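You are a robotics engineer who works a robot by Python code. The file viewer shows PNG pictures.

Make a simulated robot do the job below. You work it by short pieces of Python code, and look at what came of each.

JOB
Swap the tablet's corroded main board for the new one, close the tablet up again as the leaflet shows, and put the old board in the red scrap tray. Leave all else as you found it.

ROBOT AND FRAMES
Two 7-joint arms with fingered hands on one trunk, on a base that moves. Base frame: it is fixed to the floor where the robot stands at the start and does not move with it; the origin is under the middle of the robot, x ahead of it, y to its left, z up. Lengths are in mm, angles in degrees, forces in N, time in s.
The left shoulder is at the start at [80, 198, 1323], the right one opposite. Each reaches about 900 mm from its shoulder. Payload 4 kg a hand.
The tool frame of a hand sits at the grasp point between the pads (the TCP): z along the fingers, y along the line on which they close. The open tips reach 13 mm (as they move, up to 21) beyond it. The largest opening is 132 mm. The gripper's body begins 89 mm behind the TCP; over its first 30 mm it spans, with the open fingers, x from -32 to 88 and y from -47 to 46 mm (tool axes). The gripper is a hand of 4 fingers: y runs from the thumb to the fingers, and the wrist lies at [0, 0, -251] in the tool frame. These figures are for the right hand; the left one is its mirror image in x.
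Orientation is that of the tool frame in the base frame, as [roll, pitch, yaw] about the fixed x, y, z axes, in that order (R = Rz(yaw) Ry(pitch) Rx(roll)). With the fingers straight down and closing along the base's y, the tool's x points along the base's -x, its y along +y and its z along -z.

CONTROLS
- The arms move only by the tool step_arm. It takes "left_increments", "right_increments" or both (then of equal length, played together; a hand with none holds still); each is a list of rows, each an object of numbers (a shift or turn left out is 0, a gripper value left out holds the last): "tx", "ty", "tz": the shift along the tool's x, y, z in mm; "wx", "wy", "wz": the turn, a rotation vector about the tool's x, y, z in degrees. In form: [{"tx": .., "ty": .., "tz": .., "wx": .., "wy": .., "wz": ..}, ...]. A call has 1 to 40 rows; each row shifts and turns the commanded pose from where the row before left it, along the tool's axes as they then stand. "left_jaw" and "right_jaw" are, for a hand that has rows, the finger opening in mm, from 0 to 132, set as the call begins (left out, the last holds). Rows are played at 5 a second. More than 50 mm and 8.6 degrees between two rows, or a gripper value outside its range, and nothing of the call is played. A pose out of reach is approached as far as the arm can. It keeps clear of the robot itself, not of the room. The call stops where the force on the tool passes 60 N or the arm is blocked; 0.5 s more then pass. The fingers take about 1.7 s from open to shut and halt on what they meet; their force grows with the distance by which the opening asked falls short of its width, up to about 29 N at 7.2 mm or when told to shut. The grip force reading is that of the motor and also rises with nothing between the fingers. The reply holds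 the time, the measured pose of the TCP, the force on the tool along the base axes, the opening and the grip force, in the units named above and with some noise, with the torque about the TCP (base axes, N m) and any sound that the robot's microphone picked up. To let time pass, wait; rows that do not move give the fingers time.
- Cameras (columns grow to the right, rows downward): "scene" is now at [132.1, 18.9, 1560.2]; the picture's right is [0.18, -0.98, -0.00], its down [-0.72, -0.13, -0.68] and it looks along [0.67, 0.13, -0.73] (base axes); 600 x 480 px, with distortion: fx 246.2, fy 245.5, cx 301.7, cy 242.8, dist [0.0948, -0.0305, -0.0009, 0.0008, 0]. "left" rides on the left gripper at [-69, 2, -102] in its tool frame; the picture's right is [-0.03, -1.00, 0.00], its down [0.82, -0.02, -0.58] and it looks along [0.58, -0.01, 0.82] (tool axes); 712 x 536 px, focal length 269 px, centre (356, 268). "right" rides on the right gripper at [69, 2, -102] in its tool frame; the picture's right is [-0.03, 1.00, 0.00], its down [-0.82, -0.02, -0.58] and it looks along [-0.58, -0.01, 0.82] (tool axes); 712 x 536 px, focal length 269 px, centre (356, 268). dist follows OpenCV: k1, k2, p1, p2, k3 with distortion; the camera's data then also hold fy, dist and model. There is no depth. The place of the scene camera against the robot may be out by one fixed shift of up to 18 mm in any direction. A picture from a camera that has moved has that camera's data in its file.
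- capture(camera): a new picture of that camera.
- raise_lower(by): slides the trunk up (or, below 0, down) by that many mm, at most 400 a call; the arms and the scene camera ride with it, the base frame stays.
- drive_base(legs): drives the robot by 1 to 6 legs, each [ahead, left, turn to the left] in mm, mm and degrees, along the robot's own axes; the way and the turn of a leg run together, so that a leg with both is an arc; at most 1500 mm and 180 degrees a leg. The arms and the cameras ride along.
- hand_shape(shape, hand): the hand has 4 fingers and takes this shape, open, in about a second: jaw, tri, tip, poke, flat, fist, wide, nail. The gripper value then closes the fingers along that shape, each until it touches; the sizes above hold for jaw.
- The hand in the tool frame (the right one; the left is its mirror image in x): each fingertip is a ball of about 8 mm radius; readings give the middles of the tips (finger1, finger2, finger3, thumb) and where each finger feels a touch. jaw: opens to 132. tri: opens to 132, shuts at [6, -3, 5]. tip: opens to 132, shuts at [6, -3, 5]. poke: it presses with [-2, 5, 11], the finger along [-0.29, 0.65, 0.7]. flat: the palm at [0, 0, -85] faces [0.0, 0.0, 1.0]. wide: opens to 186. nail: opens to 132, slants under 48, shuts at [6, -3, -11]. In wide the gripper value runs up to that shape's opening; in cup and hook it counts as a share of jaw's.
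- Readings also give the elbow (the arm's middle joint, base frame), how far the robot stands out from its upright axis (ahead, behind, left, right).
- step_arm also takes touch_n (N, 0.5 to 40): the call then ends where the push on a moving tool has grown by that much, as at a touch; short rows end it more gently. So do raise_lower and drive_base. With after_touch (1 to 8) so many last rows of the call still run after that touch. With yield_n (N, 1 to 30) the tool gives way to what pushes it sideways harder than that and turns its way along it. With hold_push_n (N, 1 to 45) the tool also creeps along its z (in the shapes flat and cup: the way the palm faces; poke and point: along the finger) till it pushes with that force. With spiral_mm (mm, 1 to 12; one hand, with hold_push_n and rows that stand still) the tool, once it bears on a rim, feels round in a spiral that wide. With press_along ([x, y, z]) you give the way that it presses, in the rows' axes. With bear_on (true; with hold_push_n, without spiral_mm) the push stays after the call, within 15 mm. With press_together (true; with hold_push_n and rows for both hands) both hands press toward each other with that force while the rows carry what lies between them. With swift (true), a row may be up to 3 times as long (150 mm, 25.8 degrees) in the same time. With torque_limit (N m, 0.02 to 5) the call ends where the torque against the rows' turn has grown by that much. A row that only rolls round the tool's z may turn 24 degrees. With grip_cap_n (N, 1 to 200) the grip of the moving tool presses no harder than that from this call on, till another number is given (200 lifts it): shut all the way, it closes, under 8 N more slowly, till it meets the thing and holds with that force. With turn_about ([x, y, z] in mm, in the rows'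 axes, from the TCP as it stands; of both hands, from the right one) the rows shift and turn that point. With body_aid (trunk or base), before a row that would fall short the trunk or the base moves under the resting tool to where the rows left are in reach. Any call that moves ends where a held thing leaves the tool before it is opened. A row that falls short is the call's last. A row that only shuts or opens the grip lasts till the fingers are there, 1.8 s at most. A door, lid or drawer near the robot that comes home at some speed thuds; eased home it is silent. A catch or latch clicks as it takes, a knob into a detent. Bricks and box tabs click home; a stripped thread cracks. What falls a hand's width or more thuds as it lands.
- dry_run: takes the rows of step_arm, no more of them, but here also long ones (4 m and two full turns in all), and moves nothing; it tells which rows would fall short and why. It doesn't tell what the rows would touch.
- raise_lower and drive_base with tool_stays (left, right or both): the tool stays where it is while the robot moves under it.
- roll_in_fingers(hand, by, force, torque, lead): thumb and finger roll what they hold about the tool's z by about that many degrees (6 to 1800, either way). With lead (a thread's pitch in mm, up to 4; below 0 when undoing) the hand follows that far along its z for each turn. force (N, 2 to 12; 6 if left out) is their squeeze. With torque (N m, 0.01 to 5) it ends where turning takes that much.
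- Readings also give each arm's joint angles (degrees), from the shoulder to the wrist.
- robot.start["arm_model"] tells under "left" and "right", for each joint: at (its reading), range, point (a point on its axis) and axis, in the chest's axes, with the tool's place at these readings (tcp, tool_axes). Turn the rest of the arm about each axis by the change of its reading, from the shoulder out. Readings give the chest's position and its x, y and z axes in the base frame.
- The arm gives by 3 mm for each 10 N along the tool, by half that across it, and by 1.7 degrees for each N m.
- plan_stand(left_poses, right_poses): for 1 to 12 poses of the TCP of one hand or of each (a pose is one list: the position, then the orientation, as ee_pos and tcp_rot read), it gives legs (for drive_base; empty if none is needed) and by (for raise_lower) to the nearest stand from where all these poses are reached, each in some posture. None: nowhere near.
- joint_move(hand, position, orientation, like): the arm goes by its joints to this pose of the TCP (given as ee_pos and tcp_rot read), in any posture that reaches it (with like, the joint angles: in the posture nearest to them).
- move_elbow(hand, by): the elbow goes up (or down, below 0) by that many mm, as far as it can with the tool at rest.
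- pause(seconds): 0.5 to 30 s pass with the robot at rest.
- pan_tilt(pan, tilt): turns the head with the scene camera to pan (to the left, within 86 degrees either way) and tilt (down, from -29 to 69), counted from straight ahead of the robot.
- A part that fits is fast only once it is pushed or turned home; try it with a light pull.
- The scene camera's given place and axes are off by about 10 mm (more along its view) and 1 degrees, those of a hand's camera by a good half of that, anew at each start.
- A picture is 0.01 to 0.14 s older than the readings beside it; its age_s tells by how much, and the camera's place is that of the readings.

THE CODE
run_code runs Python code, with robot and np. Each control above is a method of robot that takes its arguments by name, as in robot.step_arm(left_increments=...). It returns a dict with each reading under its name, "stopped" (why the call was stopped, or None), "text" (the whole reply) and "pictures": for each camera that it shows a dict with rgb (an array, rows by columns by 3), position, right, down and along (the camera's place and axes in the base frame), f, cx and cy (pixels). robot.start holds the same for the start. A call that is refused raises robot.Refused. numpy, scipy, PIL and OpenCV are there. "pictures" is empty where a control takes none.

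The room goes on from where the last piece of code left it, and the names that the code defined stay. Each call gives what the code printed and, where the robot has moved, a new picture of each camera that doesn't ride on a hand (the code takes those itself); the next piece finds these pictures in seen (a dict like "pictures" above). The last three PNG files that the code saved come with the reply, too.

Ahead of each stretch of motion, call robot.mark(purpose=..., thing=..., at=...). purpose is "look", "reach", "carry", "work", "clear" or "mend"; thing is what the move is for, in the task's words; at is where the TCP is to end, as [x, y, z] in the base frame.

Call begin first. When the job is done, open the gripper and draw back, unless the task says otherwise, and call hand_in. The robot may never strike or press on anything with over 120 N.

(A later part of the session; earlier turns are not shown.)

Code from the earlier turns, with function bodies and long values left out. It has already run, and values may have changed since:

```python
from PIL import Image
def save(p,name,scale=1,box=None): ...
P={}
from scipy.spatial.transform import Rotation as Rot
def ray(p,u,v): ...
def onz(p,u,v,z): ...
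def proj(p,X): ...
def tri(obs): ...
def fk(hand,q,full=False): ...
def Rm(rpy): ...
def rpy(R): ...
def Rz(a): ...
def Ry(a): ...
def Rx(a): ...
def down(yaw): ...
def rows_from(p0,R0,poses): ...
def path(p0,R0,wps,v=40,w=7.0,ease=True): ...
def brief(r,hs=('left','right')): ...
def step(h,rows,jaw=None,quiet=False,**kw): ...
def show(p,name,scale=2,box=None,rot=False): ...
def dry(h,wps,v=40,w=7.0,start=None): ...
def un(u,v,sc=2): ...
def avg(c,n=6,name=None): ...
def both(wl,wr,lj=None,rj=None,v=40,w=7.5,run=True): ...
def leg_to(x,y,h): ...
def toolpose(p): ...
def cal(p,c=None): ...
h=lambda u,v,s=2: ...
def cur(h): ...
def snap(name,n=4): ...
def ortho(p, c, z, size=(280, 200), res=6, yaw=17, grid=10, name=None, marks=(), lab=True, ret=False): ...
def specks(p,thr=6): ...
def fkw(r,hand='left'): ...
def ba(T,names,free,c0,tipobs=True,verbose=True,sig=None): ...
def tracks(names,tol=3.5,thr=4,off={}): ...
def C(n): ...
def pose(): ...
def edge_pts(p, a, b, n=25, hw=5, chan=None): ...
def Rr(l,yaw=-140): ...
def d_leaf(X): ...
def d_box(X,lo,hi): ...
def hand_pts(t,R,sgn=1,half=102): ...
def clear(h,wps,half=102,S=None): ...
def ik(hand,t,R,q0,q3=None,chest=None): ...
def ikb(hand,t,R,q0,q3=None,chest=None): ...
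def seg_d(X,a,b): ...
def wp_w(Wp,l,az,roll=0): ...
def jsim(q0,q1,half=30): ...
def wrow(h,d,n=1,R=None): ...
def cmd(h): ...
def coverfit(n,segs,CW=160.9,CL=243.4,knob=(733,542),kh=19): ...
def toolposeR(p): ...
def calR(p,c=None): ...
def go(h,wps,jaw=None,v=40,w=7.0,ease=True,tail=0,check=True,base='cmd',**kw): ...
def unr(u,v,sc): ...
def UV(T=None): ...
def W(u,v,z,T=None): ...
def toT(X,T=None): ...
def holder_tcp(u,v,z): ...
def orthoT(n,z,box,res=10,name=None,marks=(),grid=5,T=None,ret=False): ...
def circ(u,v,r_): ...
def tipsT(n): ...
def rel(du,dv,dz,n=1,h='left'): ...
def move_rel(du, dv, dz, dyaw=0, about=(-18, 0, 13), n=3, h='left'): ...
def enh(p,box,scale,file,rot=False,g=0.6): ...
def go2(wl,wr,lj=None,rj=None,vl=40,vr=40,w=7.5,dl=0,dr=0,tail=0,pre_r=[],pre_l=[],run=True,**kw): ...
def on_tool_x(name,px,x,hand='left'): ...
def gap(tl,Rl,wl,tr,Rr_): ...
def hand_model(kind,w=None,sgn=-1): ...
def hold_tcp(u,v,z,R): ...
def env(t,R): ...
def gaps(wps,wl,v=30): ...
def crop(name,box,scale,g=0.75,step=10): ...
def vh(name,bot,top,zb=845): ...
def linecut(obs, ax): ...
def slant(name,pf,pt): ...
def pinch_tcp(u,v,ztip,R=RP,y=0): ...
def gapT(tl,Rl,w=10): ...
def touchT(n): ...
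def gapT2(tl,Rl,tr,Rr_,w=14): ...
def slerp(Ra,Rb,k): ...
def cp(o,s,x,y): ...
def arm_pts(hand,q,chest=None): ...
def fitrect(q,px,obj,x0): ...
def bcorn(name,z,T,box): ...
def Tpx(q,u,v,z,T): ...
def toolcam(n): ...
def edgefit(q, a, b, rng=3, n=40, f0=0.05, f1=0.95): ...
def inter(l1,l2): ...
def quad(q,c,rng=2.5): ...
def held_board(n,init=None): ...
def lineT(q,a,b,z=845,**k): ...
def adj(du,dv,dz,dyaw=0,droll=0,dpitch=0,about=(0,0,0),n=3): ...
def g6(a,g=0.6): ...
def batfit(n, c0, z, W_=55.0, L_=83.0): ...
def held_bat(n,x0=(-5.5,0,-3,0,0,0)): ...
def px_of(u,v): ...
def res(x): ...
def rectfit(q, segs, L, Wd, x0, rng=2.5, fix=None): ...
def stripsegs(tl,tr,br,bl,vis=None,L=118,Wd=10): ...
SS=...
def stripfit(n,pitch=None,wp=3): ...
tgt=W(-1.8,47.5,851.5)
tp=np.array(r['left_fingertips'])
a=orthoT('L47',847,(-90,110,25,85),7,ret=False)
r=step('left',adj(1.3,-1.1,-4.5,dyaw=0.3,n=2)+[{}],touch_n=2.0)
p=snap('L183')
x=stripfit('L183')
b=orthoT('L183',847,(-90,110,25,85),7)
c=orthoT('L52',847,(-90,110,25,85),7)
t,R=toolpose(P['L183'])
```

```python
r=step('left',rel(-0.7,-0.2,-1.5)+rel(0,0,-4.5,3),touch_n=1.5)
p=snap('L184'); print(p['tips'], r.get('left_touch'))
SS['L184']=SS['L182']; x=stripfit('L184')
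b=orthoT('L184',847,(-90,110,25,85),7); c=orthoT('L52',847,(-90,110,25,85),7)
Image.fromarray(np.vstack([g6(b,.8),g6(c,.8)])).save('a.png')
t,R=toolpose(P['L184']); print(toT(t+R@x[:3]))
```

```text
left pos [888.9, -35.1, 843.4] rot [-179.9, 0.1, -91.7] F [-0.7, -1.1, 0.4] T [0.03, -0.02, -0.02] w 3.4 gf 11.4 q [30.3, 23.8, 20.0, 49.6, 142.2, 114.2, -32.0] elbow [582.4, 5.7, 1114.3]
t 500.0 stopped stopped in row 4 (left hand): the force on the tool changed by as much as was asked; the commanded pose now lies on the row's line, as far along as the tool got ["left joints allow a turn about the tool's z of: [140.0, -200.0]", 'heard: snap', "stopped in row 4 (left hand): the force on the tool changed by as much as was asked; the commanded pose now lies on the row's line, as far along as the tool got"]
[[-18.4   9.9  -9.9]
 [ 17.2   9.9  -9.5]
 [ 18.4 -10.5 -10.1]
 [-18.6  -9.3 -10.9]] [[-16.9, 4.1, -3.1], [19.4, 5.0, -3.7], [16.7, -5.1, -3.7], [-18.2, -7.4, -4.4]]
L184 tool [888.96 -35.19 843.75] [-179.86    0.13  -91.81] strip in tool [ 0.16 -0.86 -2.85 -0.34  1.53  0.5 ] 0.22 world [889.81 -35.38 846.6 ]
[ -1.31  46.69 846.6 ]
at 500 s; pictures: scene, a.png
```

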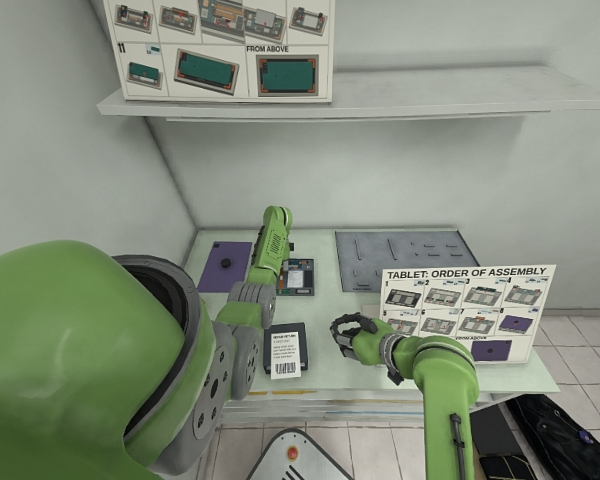

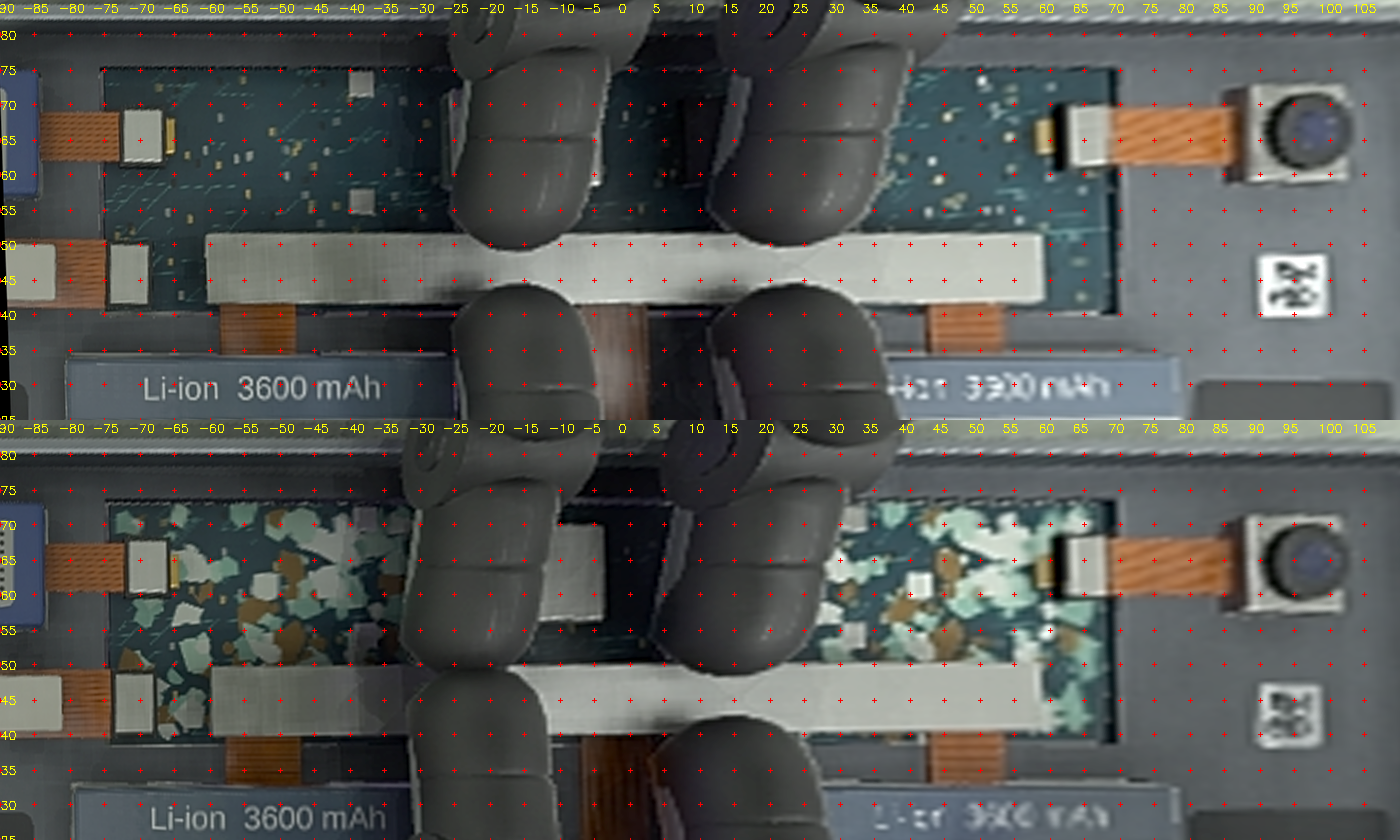

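```python
robot.mark(purpose='clear',thing='grey strip',at=W(-1.5,46,856).round(0).tolist())
r=step('left',wrow('left',[0,0,1.5])+wrow('left',[0,0,3])+wrow('left',[0,0,8]),jaw=16)
p=snap('L185'); show(p,'a.png',2)
b=orthoT('L185',847,(-90,110,25,85),7); c=orthoT('L47',847,(-90,110,25,85),7)
Image.fromarray(np.vstack([g6(b,.8),g6(c,.8)])).save('b.png')
show(P['L44'],'c.png',2)
```

```text
left pos [888.8, -34.2, 856.7] rot [-179.9, 0.0, -91.6] F [0.2, -0.4, 0.2] T [-0.01, 0.01, -0.01] w 12.9 gf 0.0 q [30.4, 22.8, 22.1, 50.7, 140.6, 117.3, -33.7] elbow [578.1, 7.8, 1112.9]
t 501.0 stopped None ["left joints allow a turn about the tool's z of: [140.0, -200.0]"]
at 501 s; pictures: scene, a.png, b.png, c.png
```

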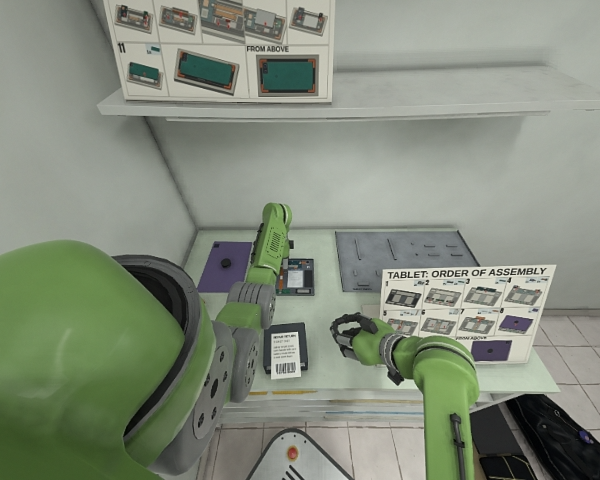

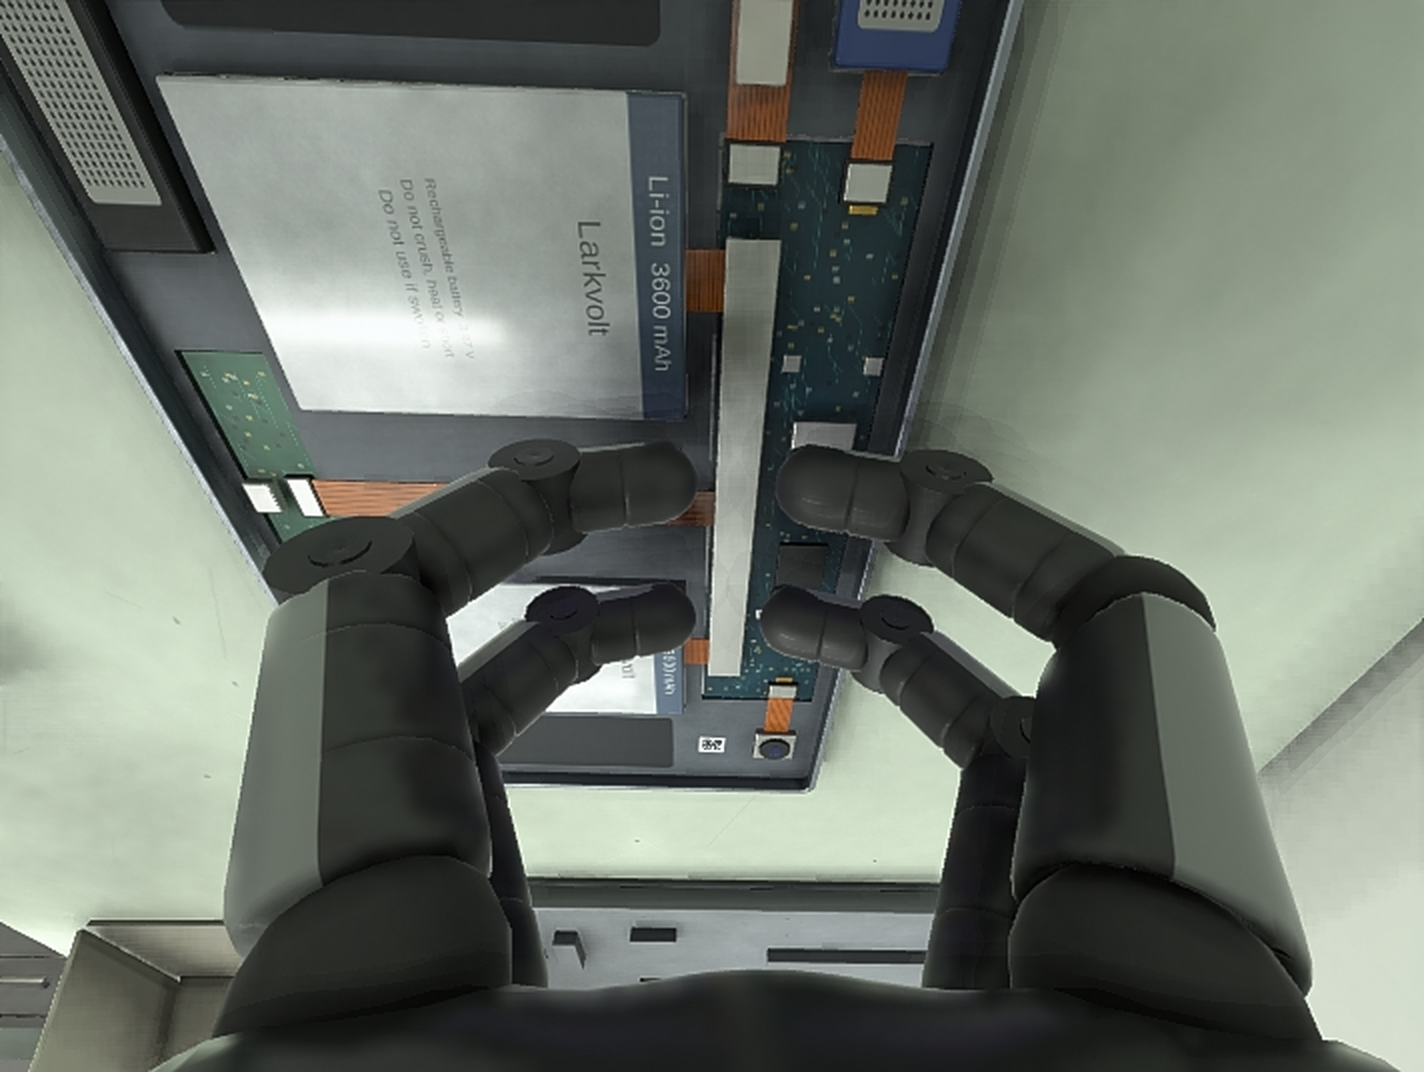

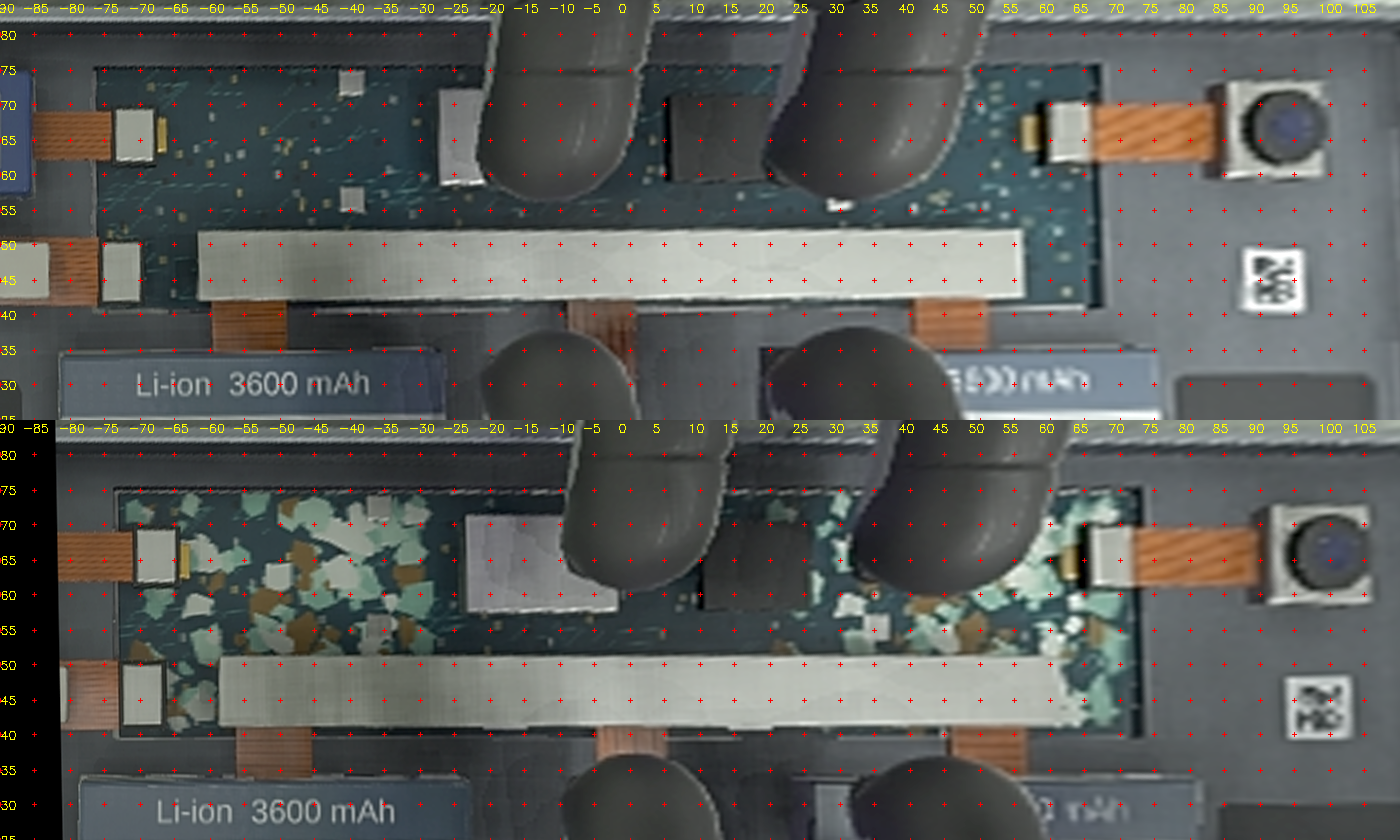

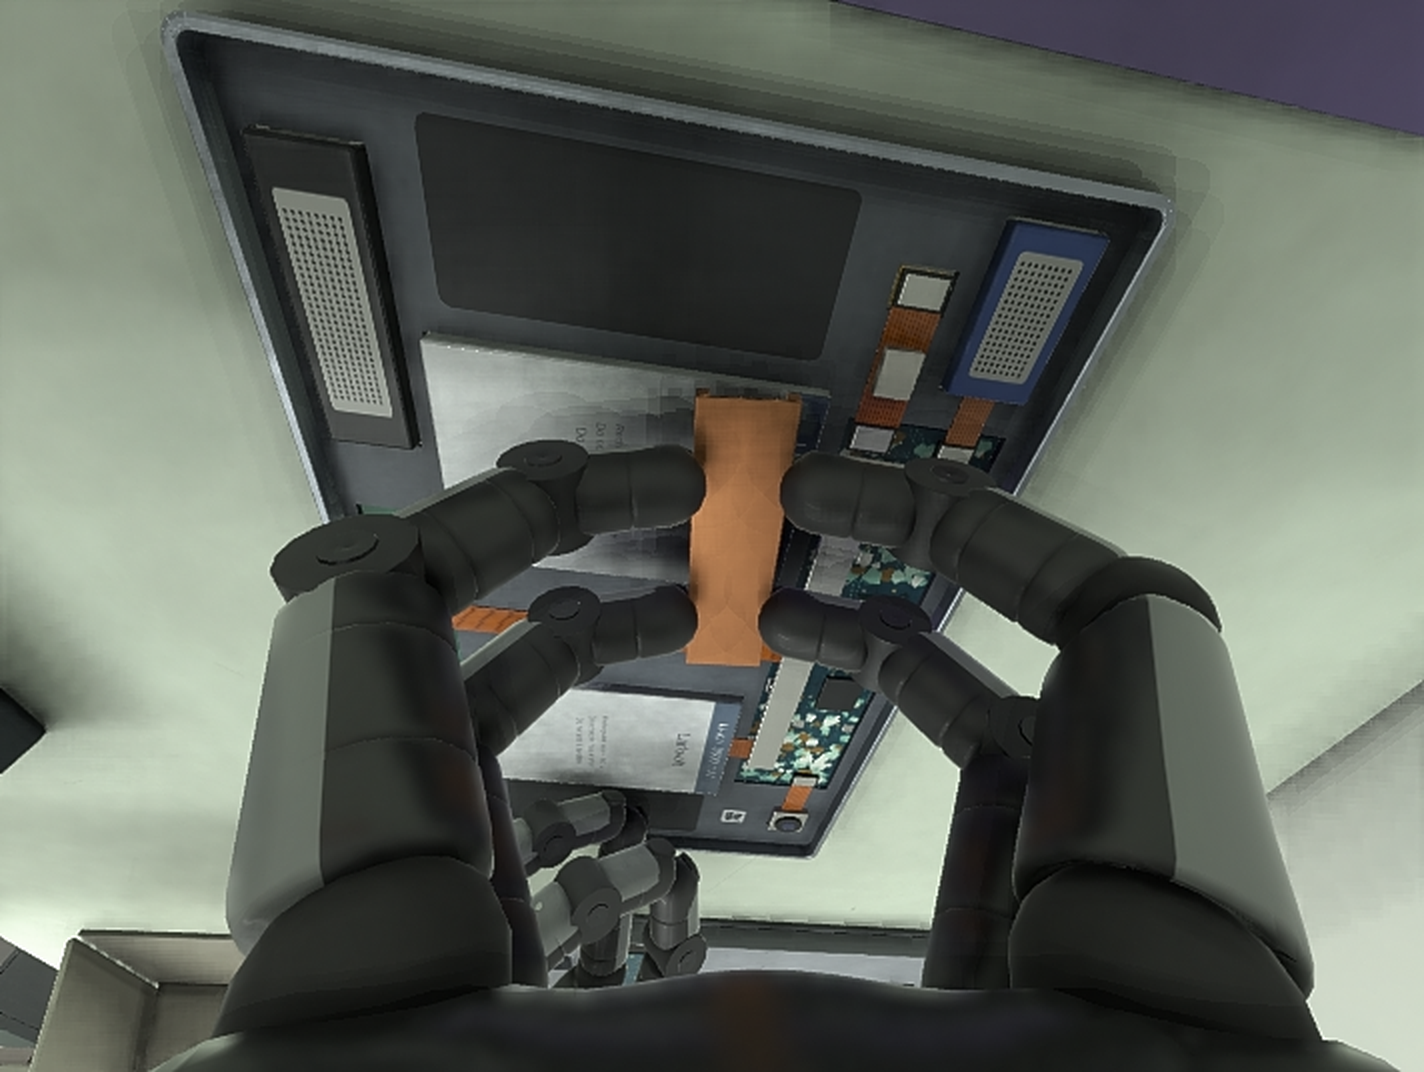

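```python
Rp=Rm([180,0,-92.6])
robot.mark(purpose='reach',thing='copper plate',at=[621,115,840])
p0=cmd('left')
wps=[(p0+np.array([-14,6,16.]),Rp),(np.array([645,103,872.]),Rp),(np.array([621.3,115,851.]),Rp)]
r=go('left',wps,jaw=27,v=32,tail=2)
p=snap('L186'); show(p,'a.png',2); show(P['L45'],'b.png',2); print(p['tips'],P['L45']['tips'])
```

```text
left pos [618.7, 111.9, 850.4] rot [180.0, -0.1, -92.3] F [-0.6, -0.3, 0.5] T [0.0, -0.01, -0.01] w 25.9 gf 0.0 q [56.2, -37.7, 44.2, 96.6, 133.5, 129.3, -67.2] elbow [327.7, 14.9, 1070.6]
t 504.5 stopped None ["left joints allow a turn about the tool's z of: [110.0, -250.0]"]
[[-17.6  21.7  -9.7]
 [ 18.3  22.5  -9.8]
 [ 17.7 -21.9  -9.8]
 [-19.1 -22.2 -10.4]] [[-17.9  13.  -10.9]
 [ 17.9  14.4 -11. ]
 [ 17.6 -15.6 -11.1]
 [-17.6 -16.3 -11.7]]
at 505 s; pictures: scene, a.png, b.png
```

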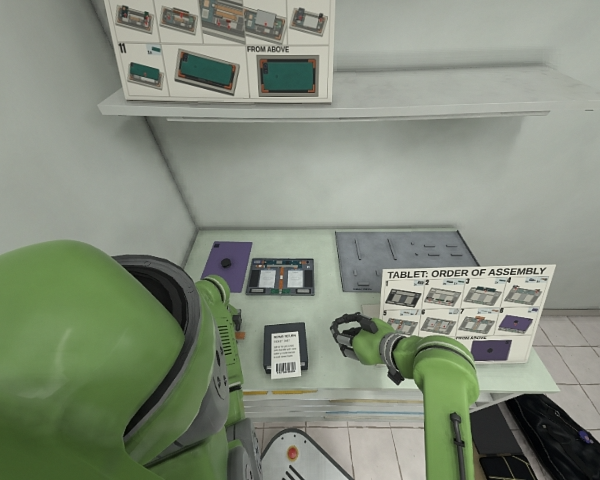

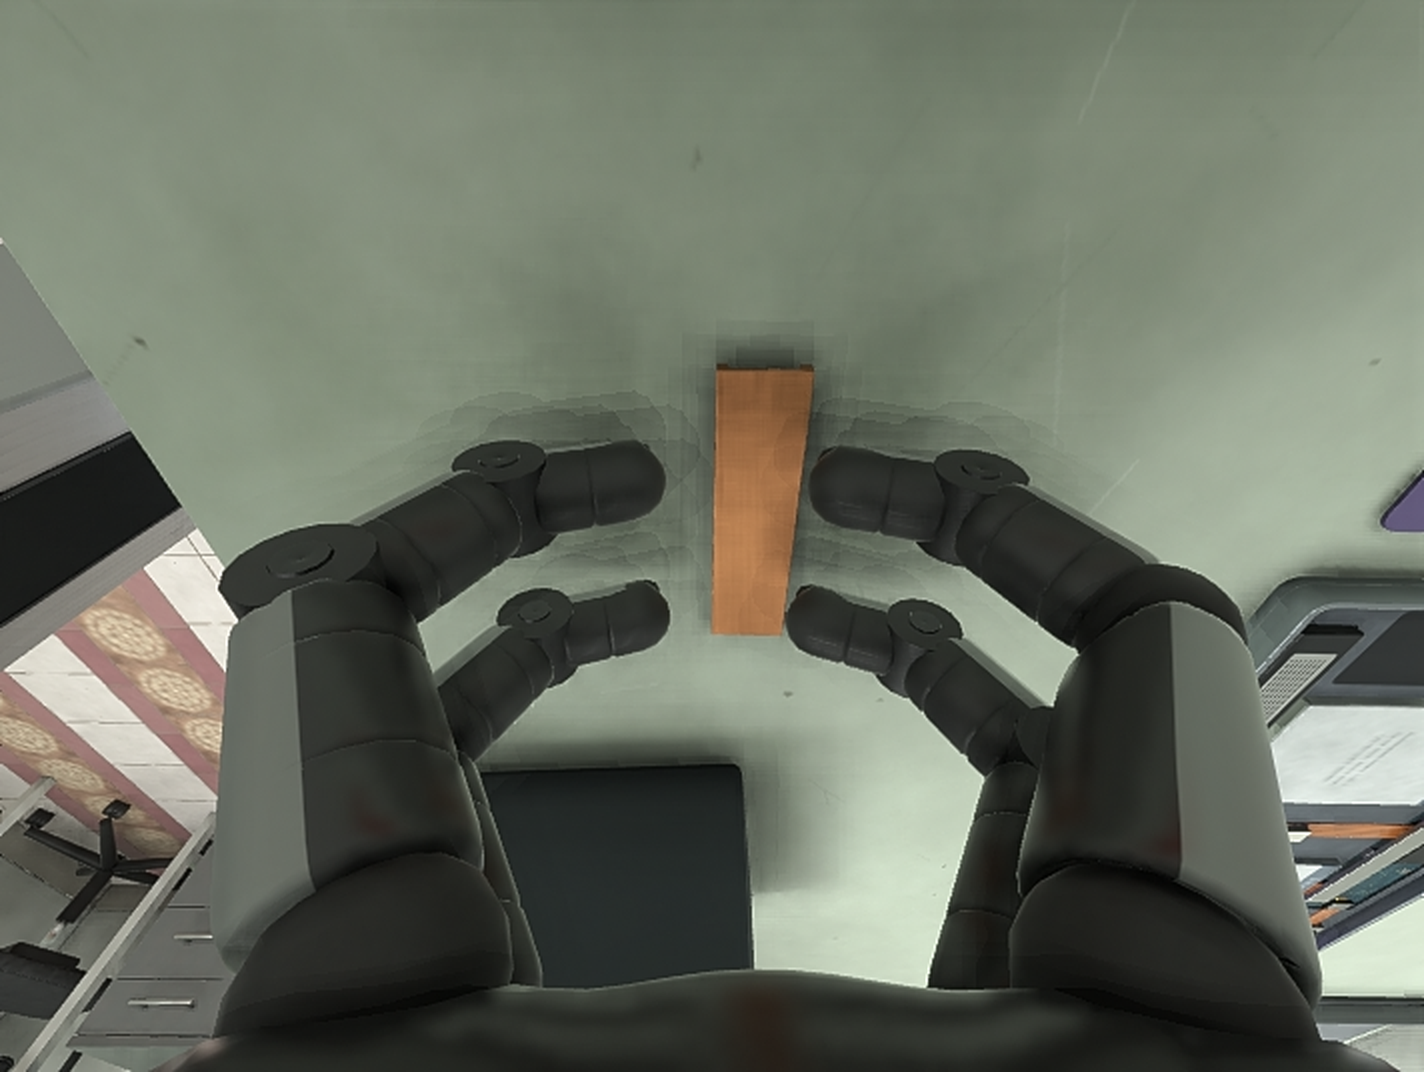

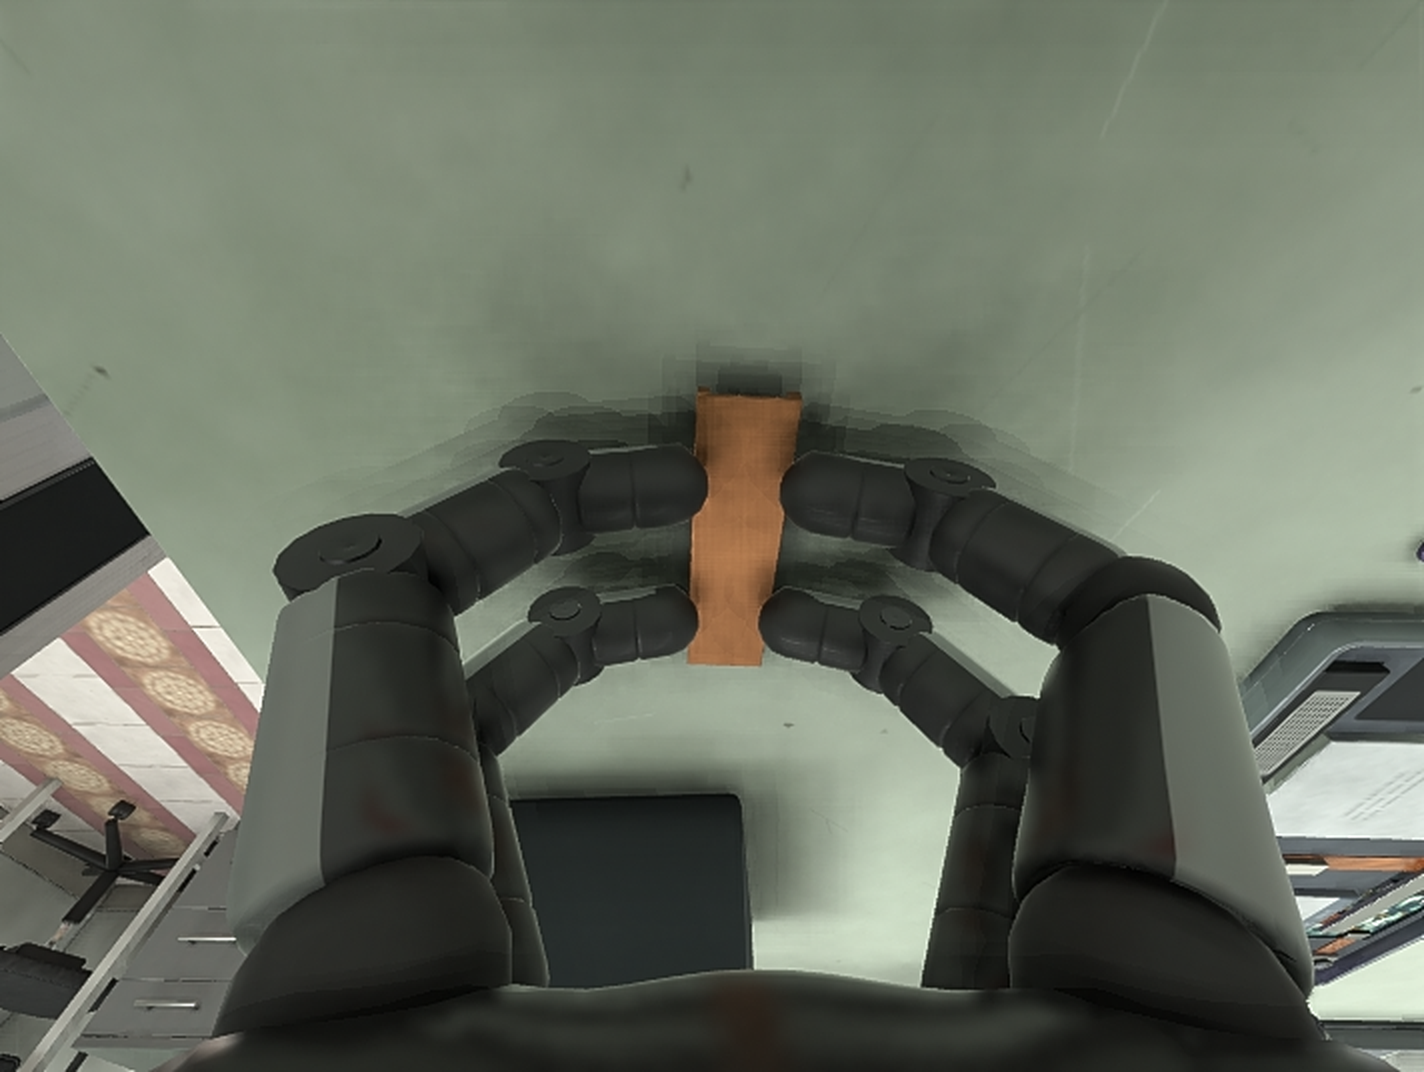

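```python
def platesegs(tl,tr,br,bl,vis=None): return stripsegs(tl,tr,br,bl,vis,75,20)
SS['L186']=platesegs((717,370),(813,371),(781,635),(713,634))
SS['L45']=platesegs((698,394),(801,399),(761,665),(689,664),[(0,.2),(.48,.70),(.92,1)])
SS['L44']=platesegs((695,397),(801,400),(759,665),(687,663),[(0,.2),(.48,.70),(.92,1)])
def platefit(n,wp=3,roll=0,pitch=None):
    t,R=toolpose(P[n]); e=Rot.from_matrix(R).as_euler('xyz',degrees=True)
    pt=(e[1]+1.0) if pitch is None else pitch
    x,er=rectfit(toolcam(n),SS[n],75,20,[0,0,0,0,0,0],rng=1.8,fix=lambda x:[0.3*(x[3]-roll),wp*(x[4]-pt)])
    print(n,'tool',t,e,'plate in tool',x,round(er,2),'world',t+R@x[:3],'T',toT(t+R@x[:3])); return x
for n in ['L44','L45','L186']: platefit(n); platefit(n,wp=0)
print(P['L44']['tips'])
```

```text
L44 tool [861.47  11.42 853.96] [-179.56   -0.28  -85.31] plate in tool [ 4.81 -1.11 -2.05  0.01  0.69  1.68] 0.32 world [862.96   6.73 856.04] T [-42.34  18.21 856.04]
L44 tool [861.47  11.42 853.96] [-179.56   -0.28  -85.31] plate in tool [ 4.07 -1.02 -3.45 -0.07 -0.61  1.58] 0.27 world [862.79   7.47 857.44] T [-43.07  18.01 857.44]
L45 tool [619.46 116.73 838.85] [179.66  -0.05 -92.59] plate in tool [ 4.3  -1.35 -2.53 -0.47  0.93  1.39] 0.46 world [620.63 112.38 841.38] T [-138.39 -228.08  841.38]
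L45 tool [619.46 116.73 838.85] [179.66  -0.05 -92.59] plate in tool [ 3.83 -1.29 -3.42 -0.54  0.09  1.33] 0.41 world [620.59 112.85 842.27] T [-138.85 -228.14  842.27]
L186 tool [619.64 114.06 849.65] [-179.88    0.04  -92.22] plate in tool [ 2.24 -6.31  7.07 -0.02  1.05 -0.67] 0.33 world [625.88 111.58 842.59] T [-137.8  -222.81  842.59]
L186 tool [619.64 114.06 849.65] [-179.88    0.04  -92.22] plate in tool [ 2.37 -6.34  7.35 -0.02  1.29 -0.65] 0.32 world [625.9  111.45 842.31] T [-137.67 -222.78  842.31]
[[-17.9  14.  -11.2]
 [ 17.9  14.4 -11. ]
 [ 17.6 -15.6 -11.1]
 [-17.6 -16.3 -11.7]]
at 505 s; pictures: none, as the robot has not moved
```

```python
show(P['L46'],'a.png',2); print(P['L46']['tips'], toolpose(P['L46'])[0])
Image.fromarray(np.hstack([crop('L45',(325,180,425,345),7,0.6),crop('L44',(325,180,425,345),7,0.6)])).save('b.png')
```

```text
[[-18.4  17.8 -10. ]
 [ 18.2  20.  -10.9]
 [ 18.2 -20.  -10.9]
 [-17.9 -19.6 -10.9]] [621.56 115.76 846.33]
at 505 s; pictures: a.png, b.png
```

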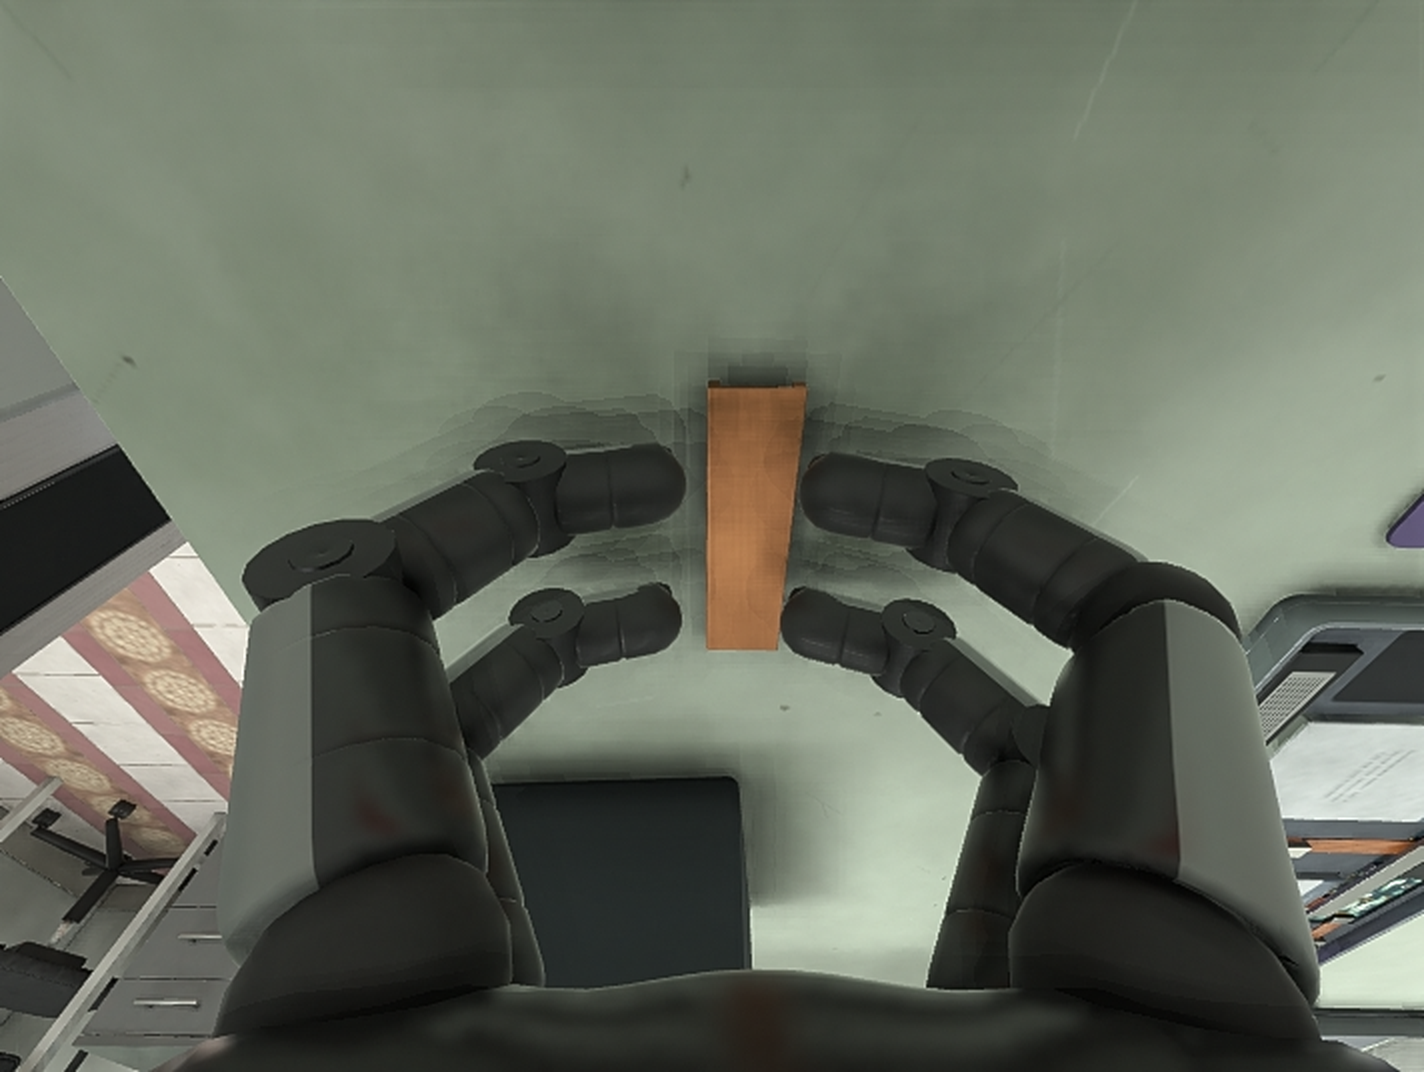

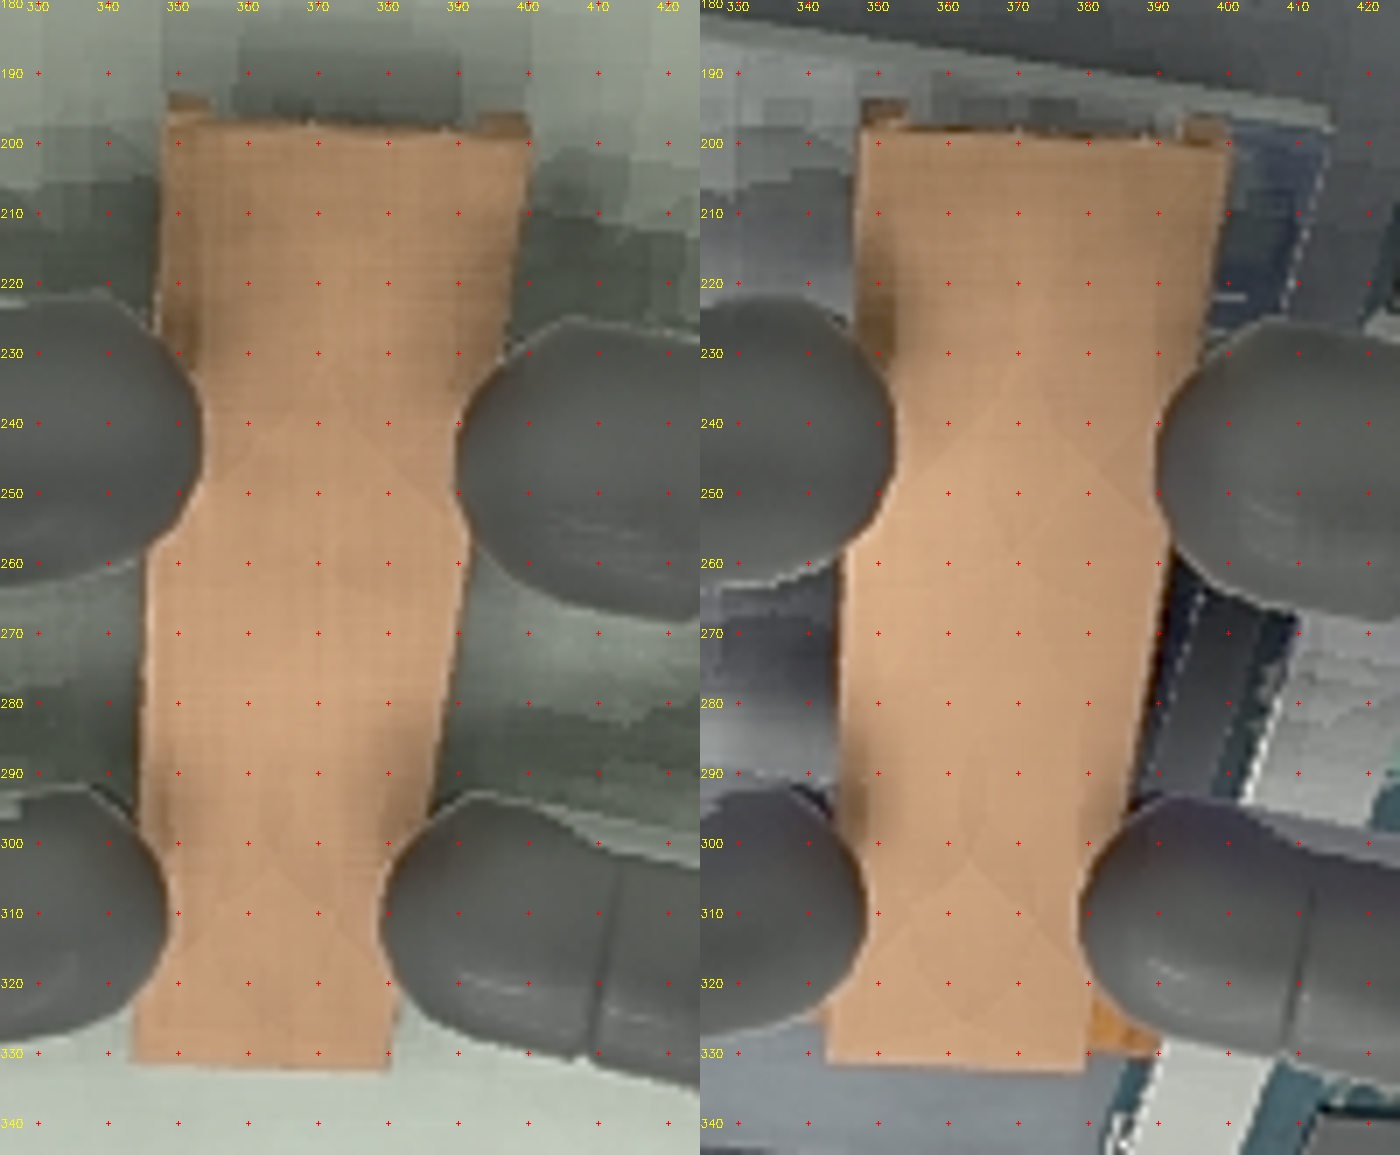

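```python
rows=[dict(tx=1.6,ty=-4.2,tz=2.8,wz=-0.9),dict(tx=0.6,ty=-1.3,tz=4.0,wz=-0.4),dict(tz=3.0),{}]
r=step('left',rows,touch_n=2.5)
p=snap('L187'); show(p,'a.png',2); print(p['tips'])
```

```text
left pos [623.9, 112.2, 841.9] rot [180.0, -0.1, -91.3] F [0.5, -0.5, 0.9] T [-0.02, 0.03, 0.02] w 25.9 gf 0.0 q [55.4, -35.8, 42.5, 95.3, 134.6, 127.6, -64.3] elbow [333.9, 19.7, 1065.7]
t 505.7 stopped None ["left joints allow a turn about the tool's z of: [110.0, -240.0]"]
[[-17.6  21.7  -9.7]
 [ 18.3  22.5  -9.8]
 [ 17.7 -21.9  -9.8]
 [-19.1 -22.2 -10.4]]
at 506 s; pictures: scene, a.png
```

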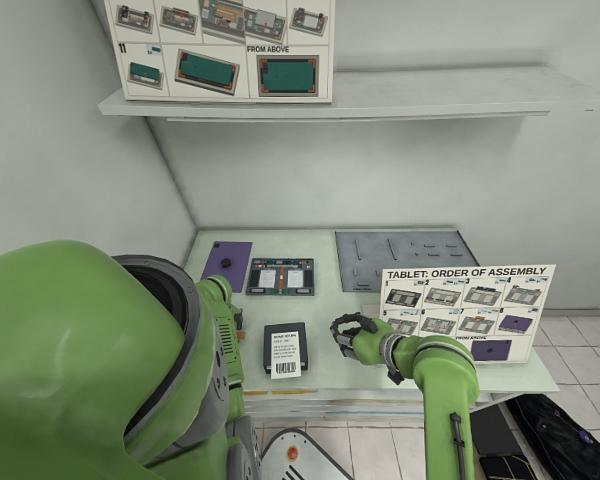

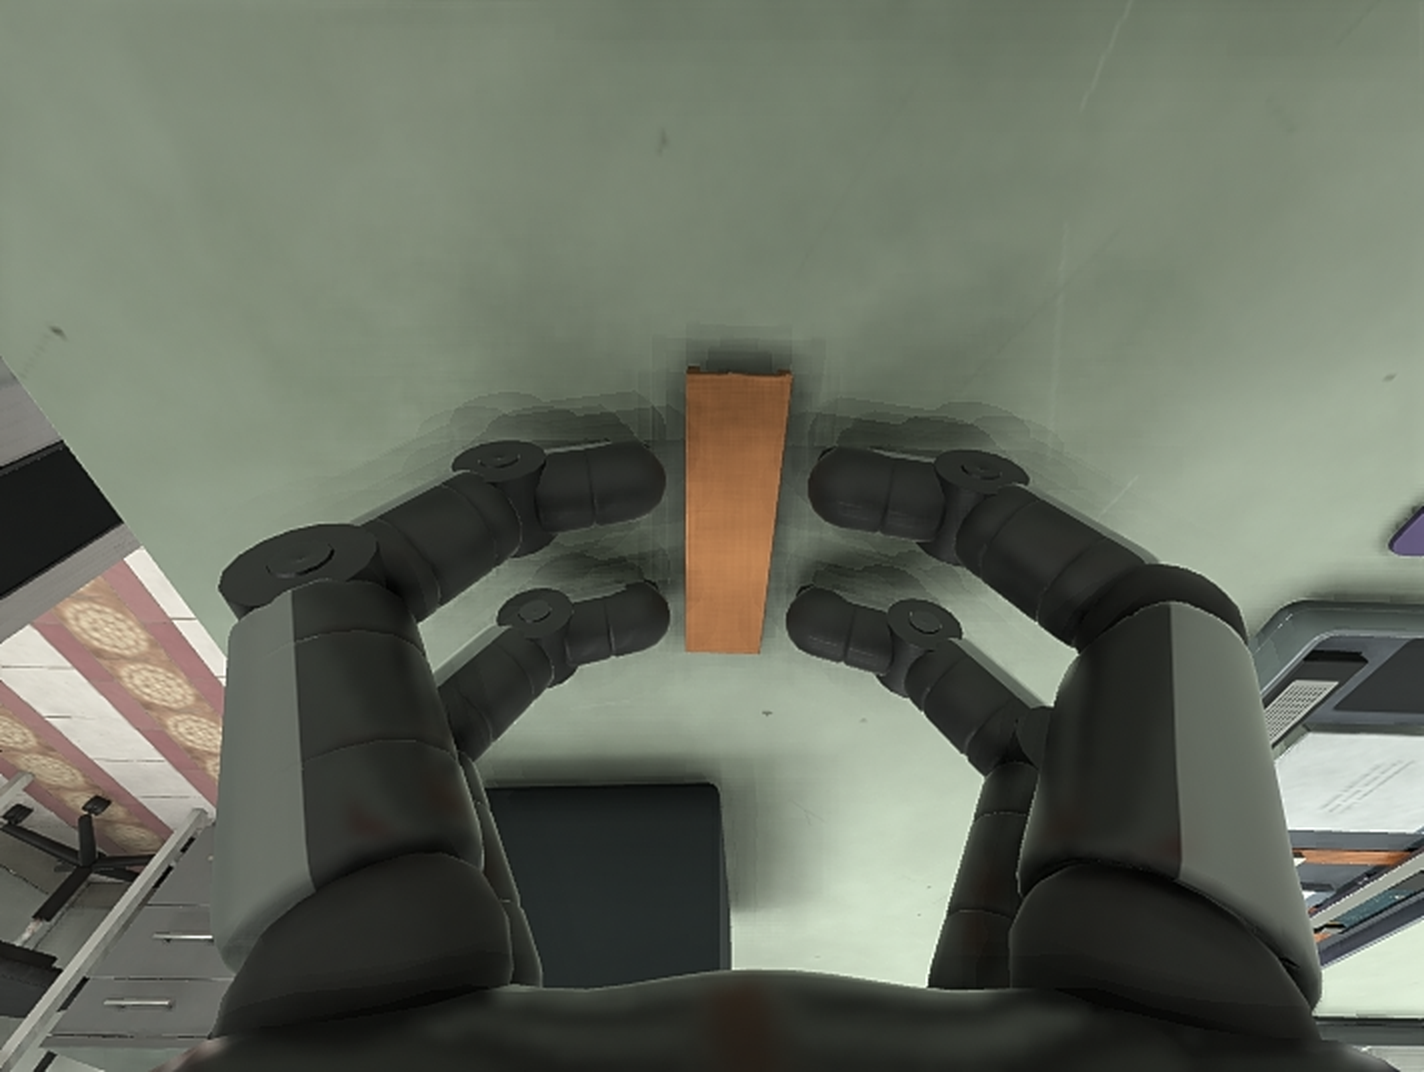

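```python
SS['L187']=platesegs((687,374),(791,376),(759,653),(686,652))
platefit('L187'); platefit('L187',wp=0); platefit('L45')
```

```text
L187 tool [625.94 110.77 842.18] [179.94  -0.07 -91.28] plate in tool [ 0.59  0.1  -1.42  0.27  0.93  0.24] 0.25 world [625.83 110.18 843.6 ] T [-136.4 -222.8  843.6]
L187 tool [625.94 110.77 842.18] [179.94  -0.07 -91.28] plate in tool [ 0.65  0.1  -1.3   0.26  1.04  0.25] 0.25 world [625.83 110.12 843.48] T [-136.34 -222.79  843.48]
L45 tool [619.46 116.73 838.85] [179.66  -0.05 -92.59] plate in tool [ 4.3  -1.35 -2.53 -0.47  0.93  1.39] 0.46 world [620.63 112.38 841.38] T [-138.39 -228.08  841.38]
at 506 s; pictures: none, as the robot has not moved
```

```python
r=step('left',[dict(tz=1.7,ty=0.4,tx=0.3),{}],touch_n=2.5)
r=step('left',[{},{},{}],jaw=0,grip_cap_n=11)
p=snap('L188'); show(p,'a.png',2); print(p['tips'], r.get('left_touch'))
```

```text
left pos [623.5, 112.5, 839.1] rot [179.9, -0.1, -91.3] F [-0.4, -0.6, 0.1] T [0.0, 0.01, 0.02] w 25.9 gf 0.0 q [55.4, -35.7, 42.2, 95.2, 134.9, 127.2, -64.0] elbow [331.5, 19.5, 1063.0]
t 506.3 stopped None ["left joints allow a turn about the tool's z of: [110.0, -240.0]"]
left pos [623.7, 112.5, 839.2] rot [180.0, -0.1, -91.3] F [0.8, -1.3, 0.5] T [-0.01, -0.04, -0.02] w 11.7 gf 5.5 q [55.4, -35.7, 42.2, 95.2, 134.9, 127.1, -64.0] elbow [331.5, 19.5, 1063.0]
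t 508.0 stopped None ["left joints allow a turn about the tool's z of: [110.0, -240.0]"]
[[-17.6  11.7 -12.2]
 [ 17.9  12.  -12.6]
 [ 17.8 -11.5 -11.7]
 [-18.1 -13.8 -12. ]] [[-17.8, 8.0, -6.4], [18.9, 7.3, -6.0], [19.2, -10.4, -5.3], [-21.8, -10.8, -5.6]]
at 508 s; pictures: scene, a.png
```

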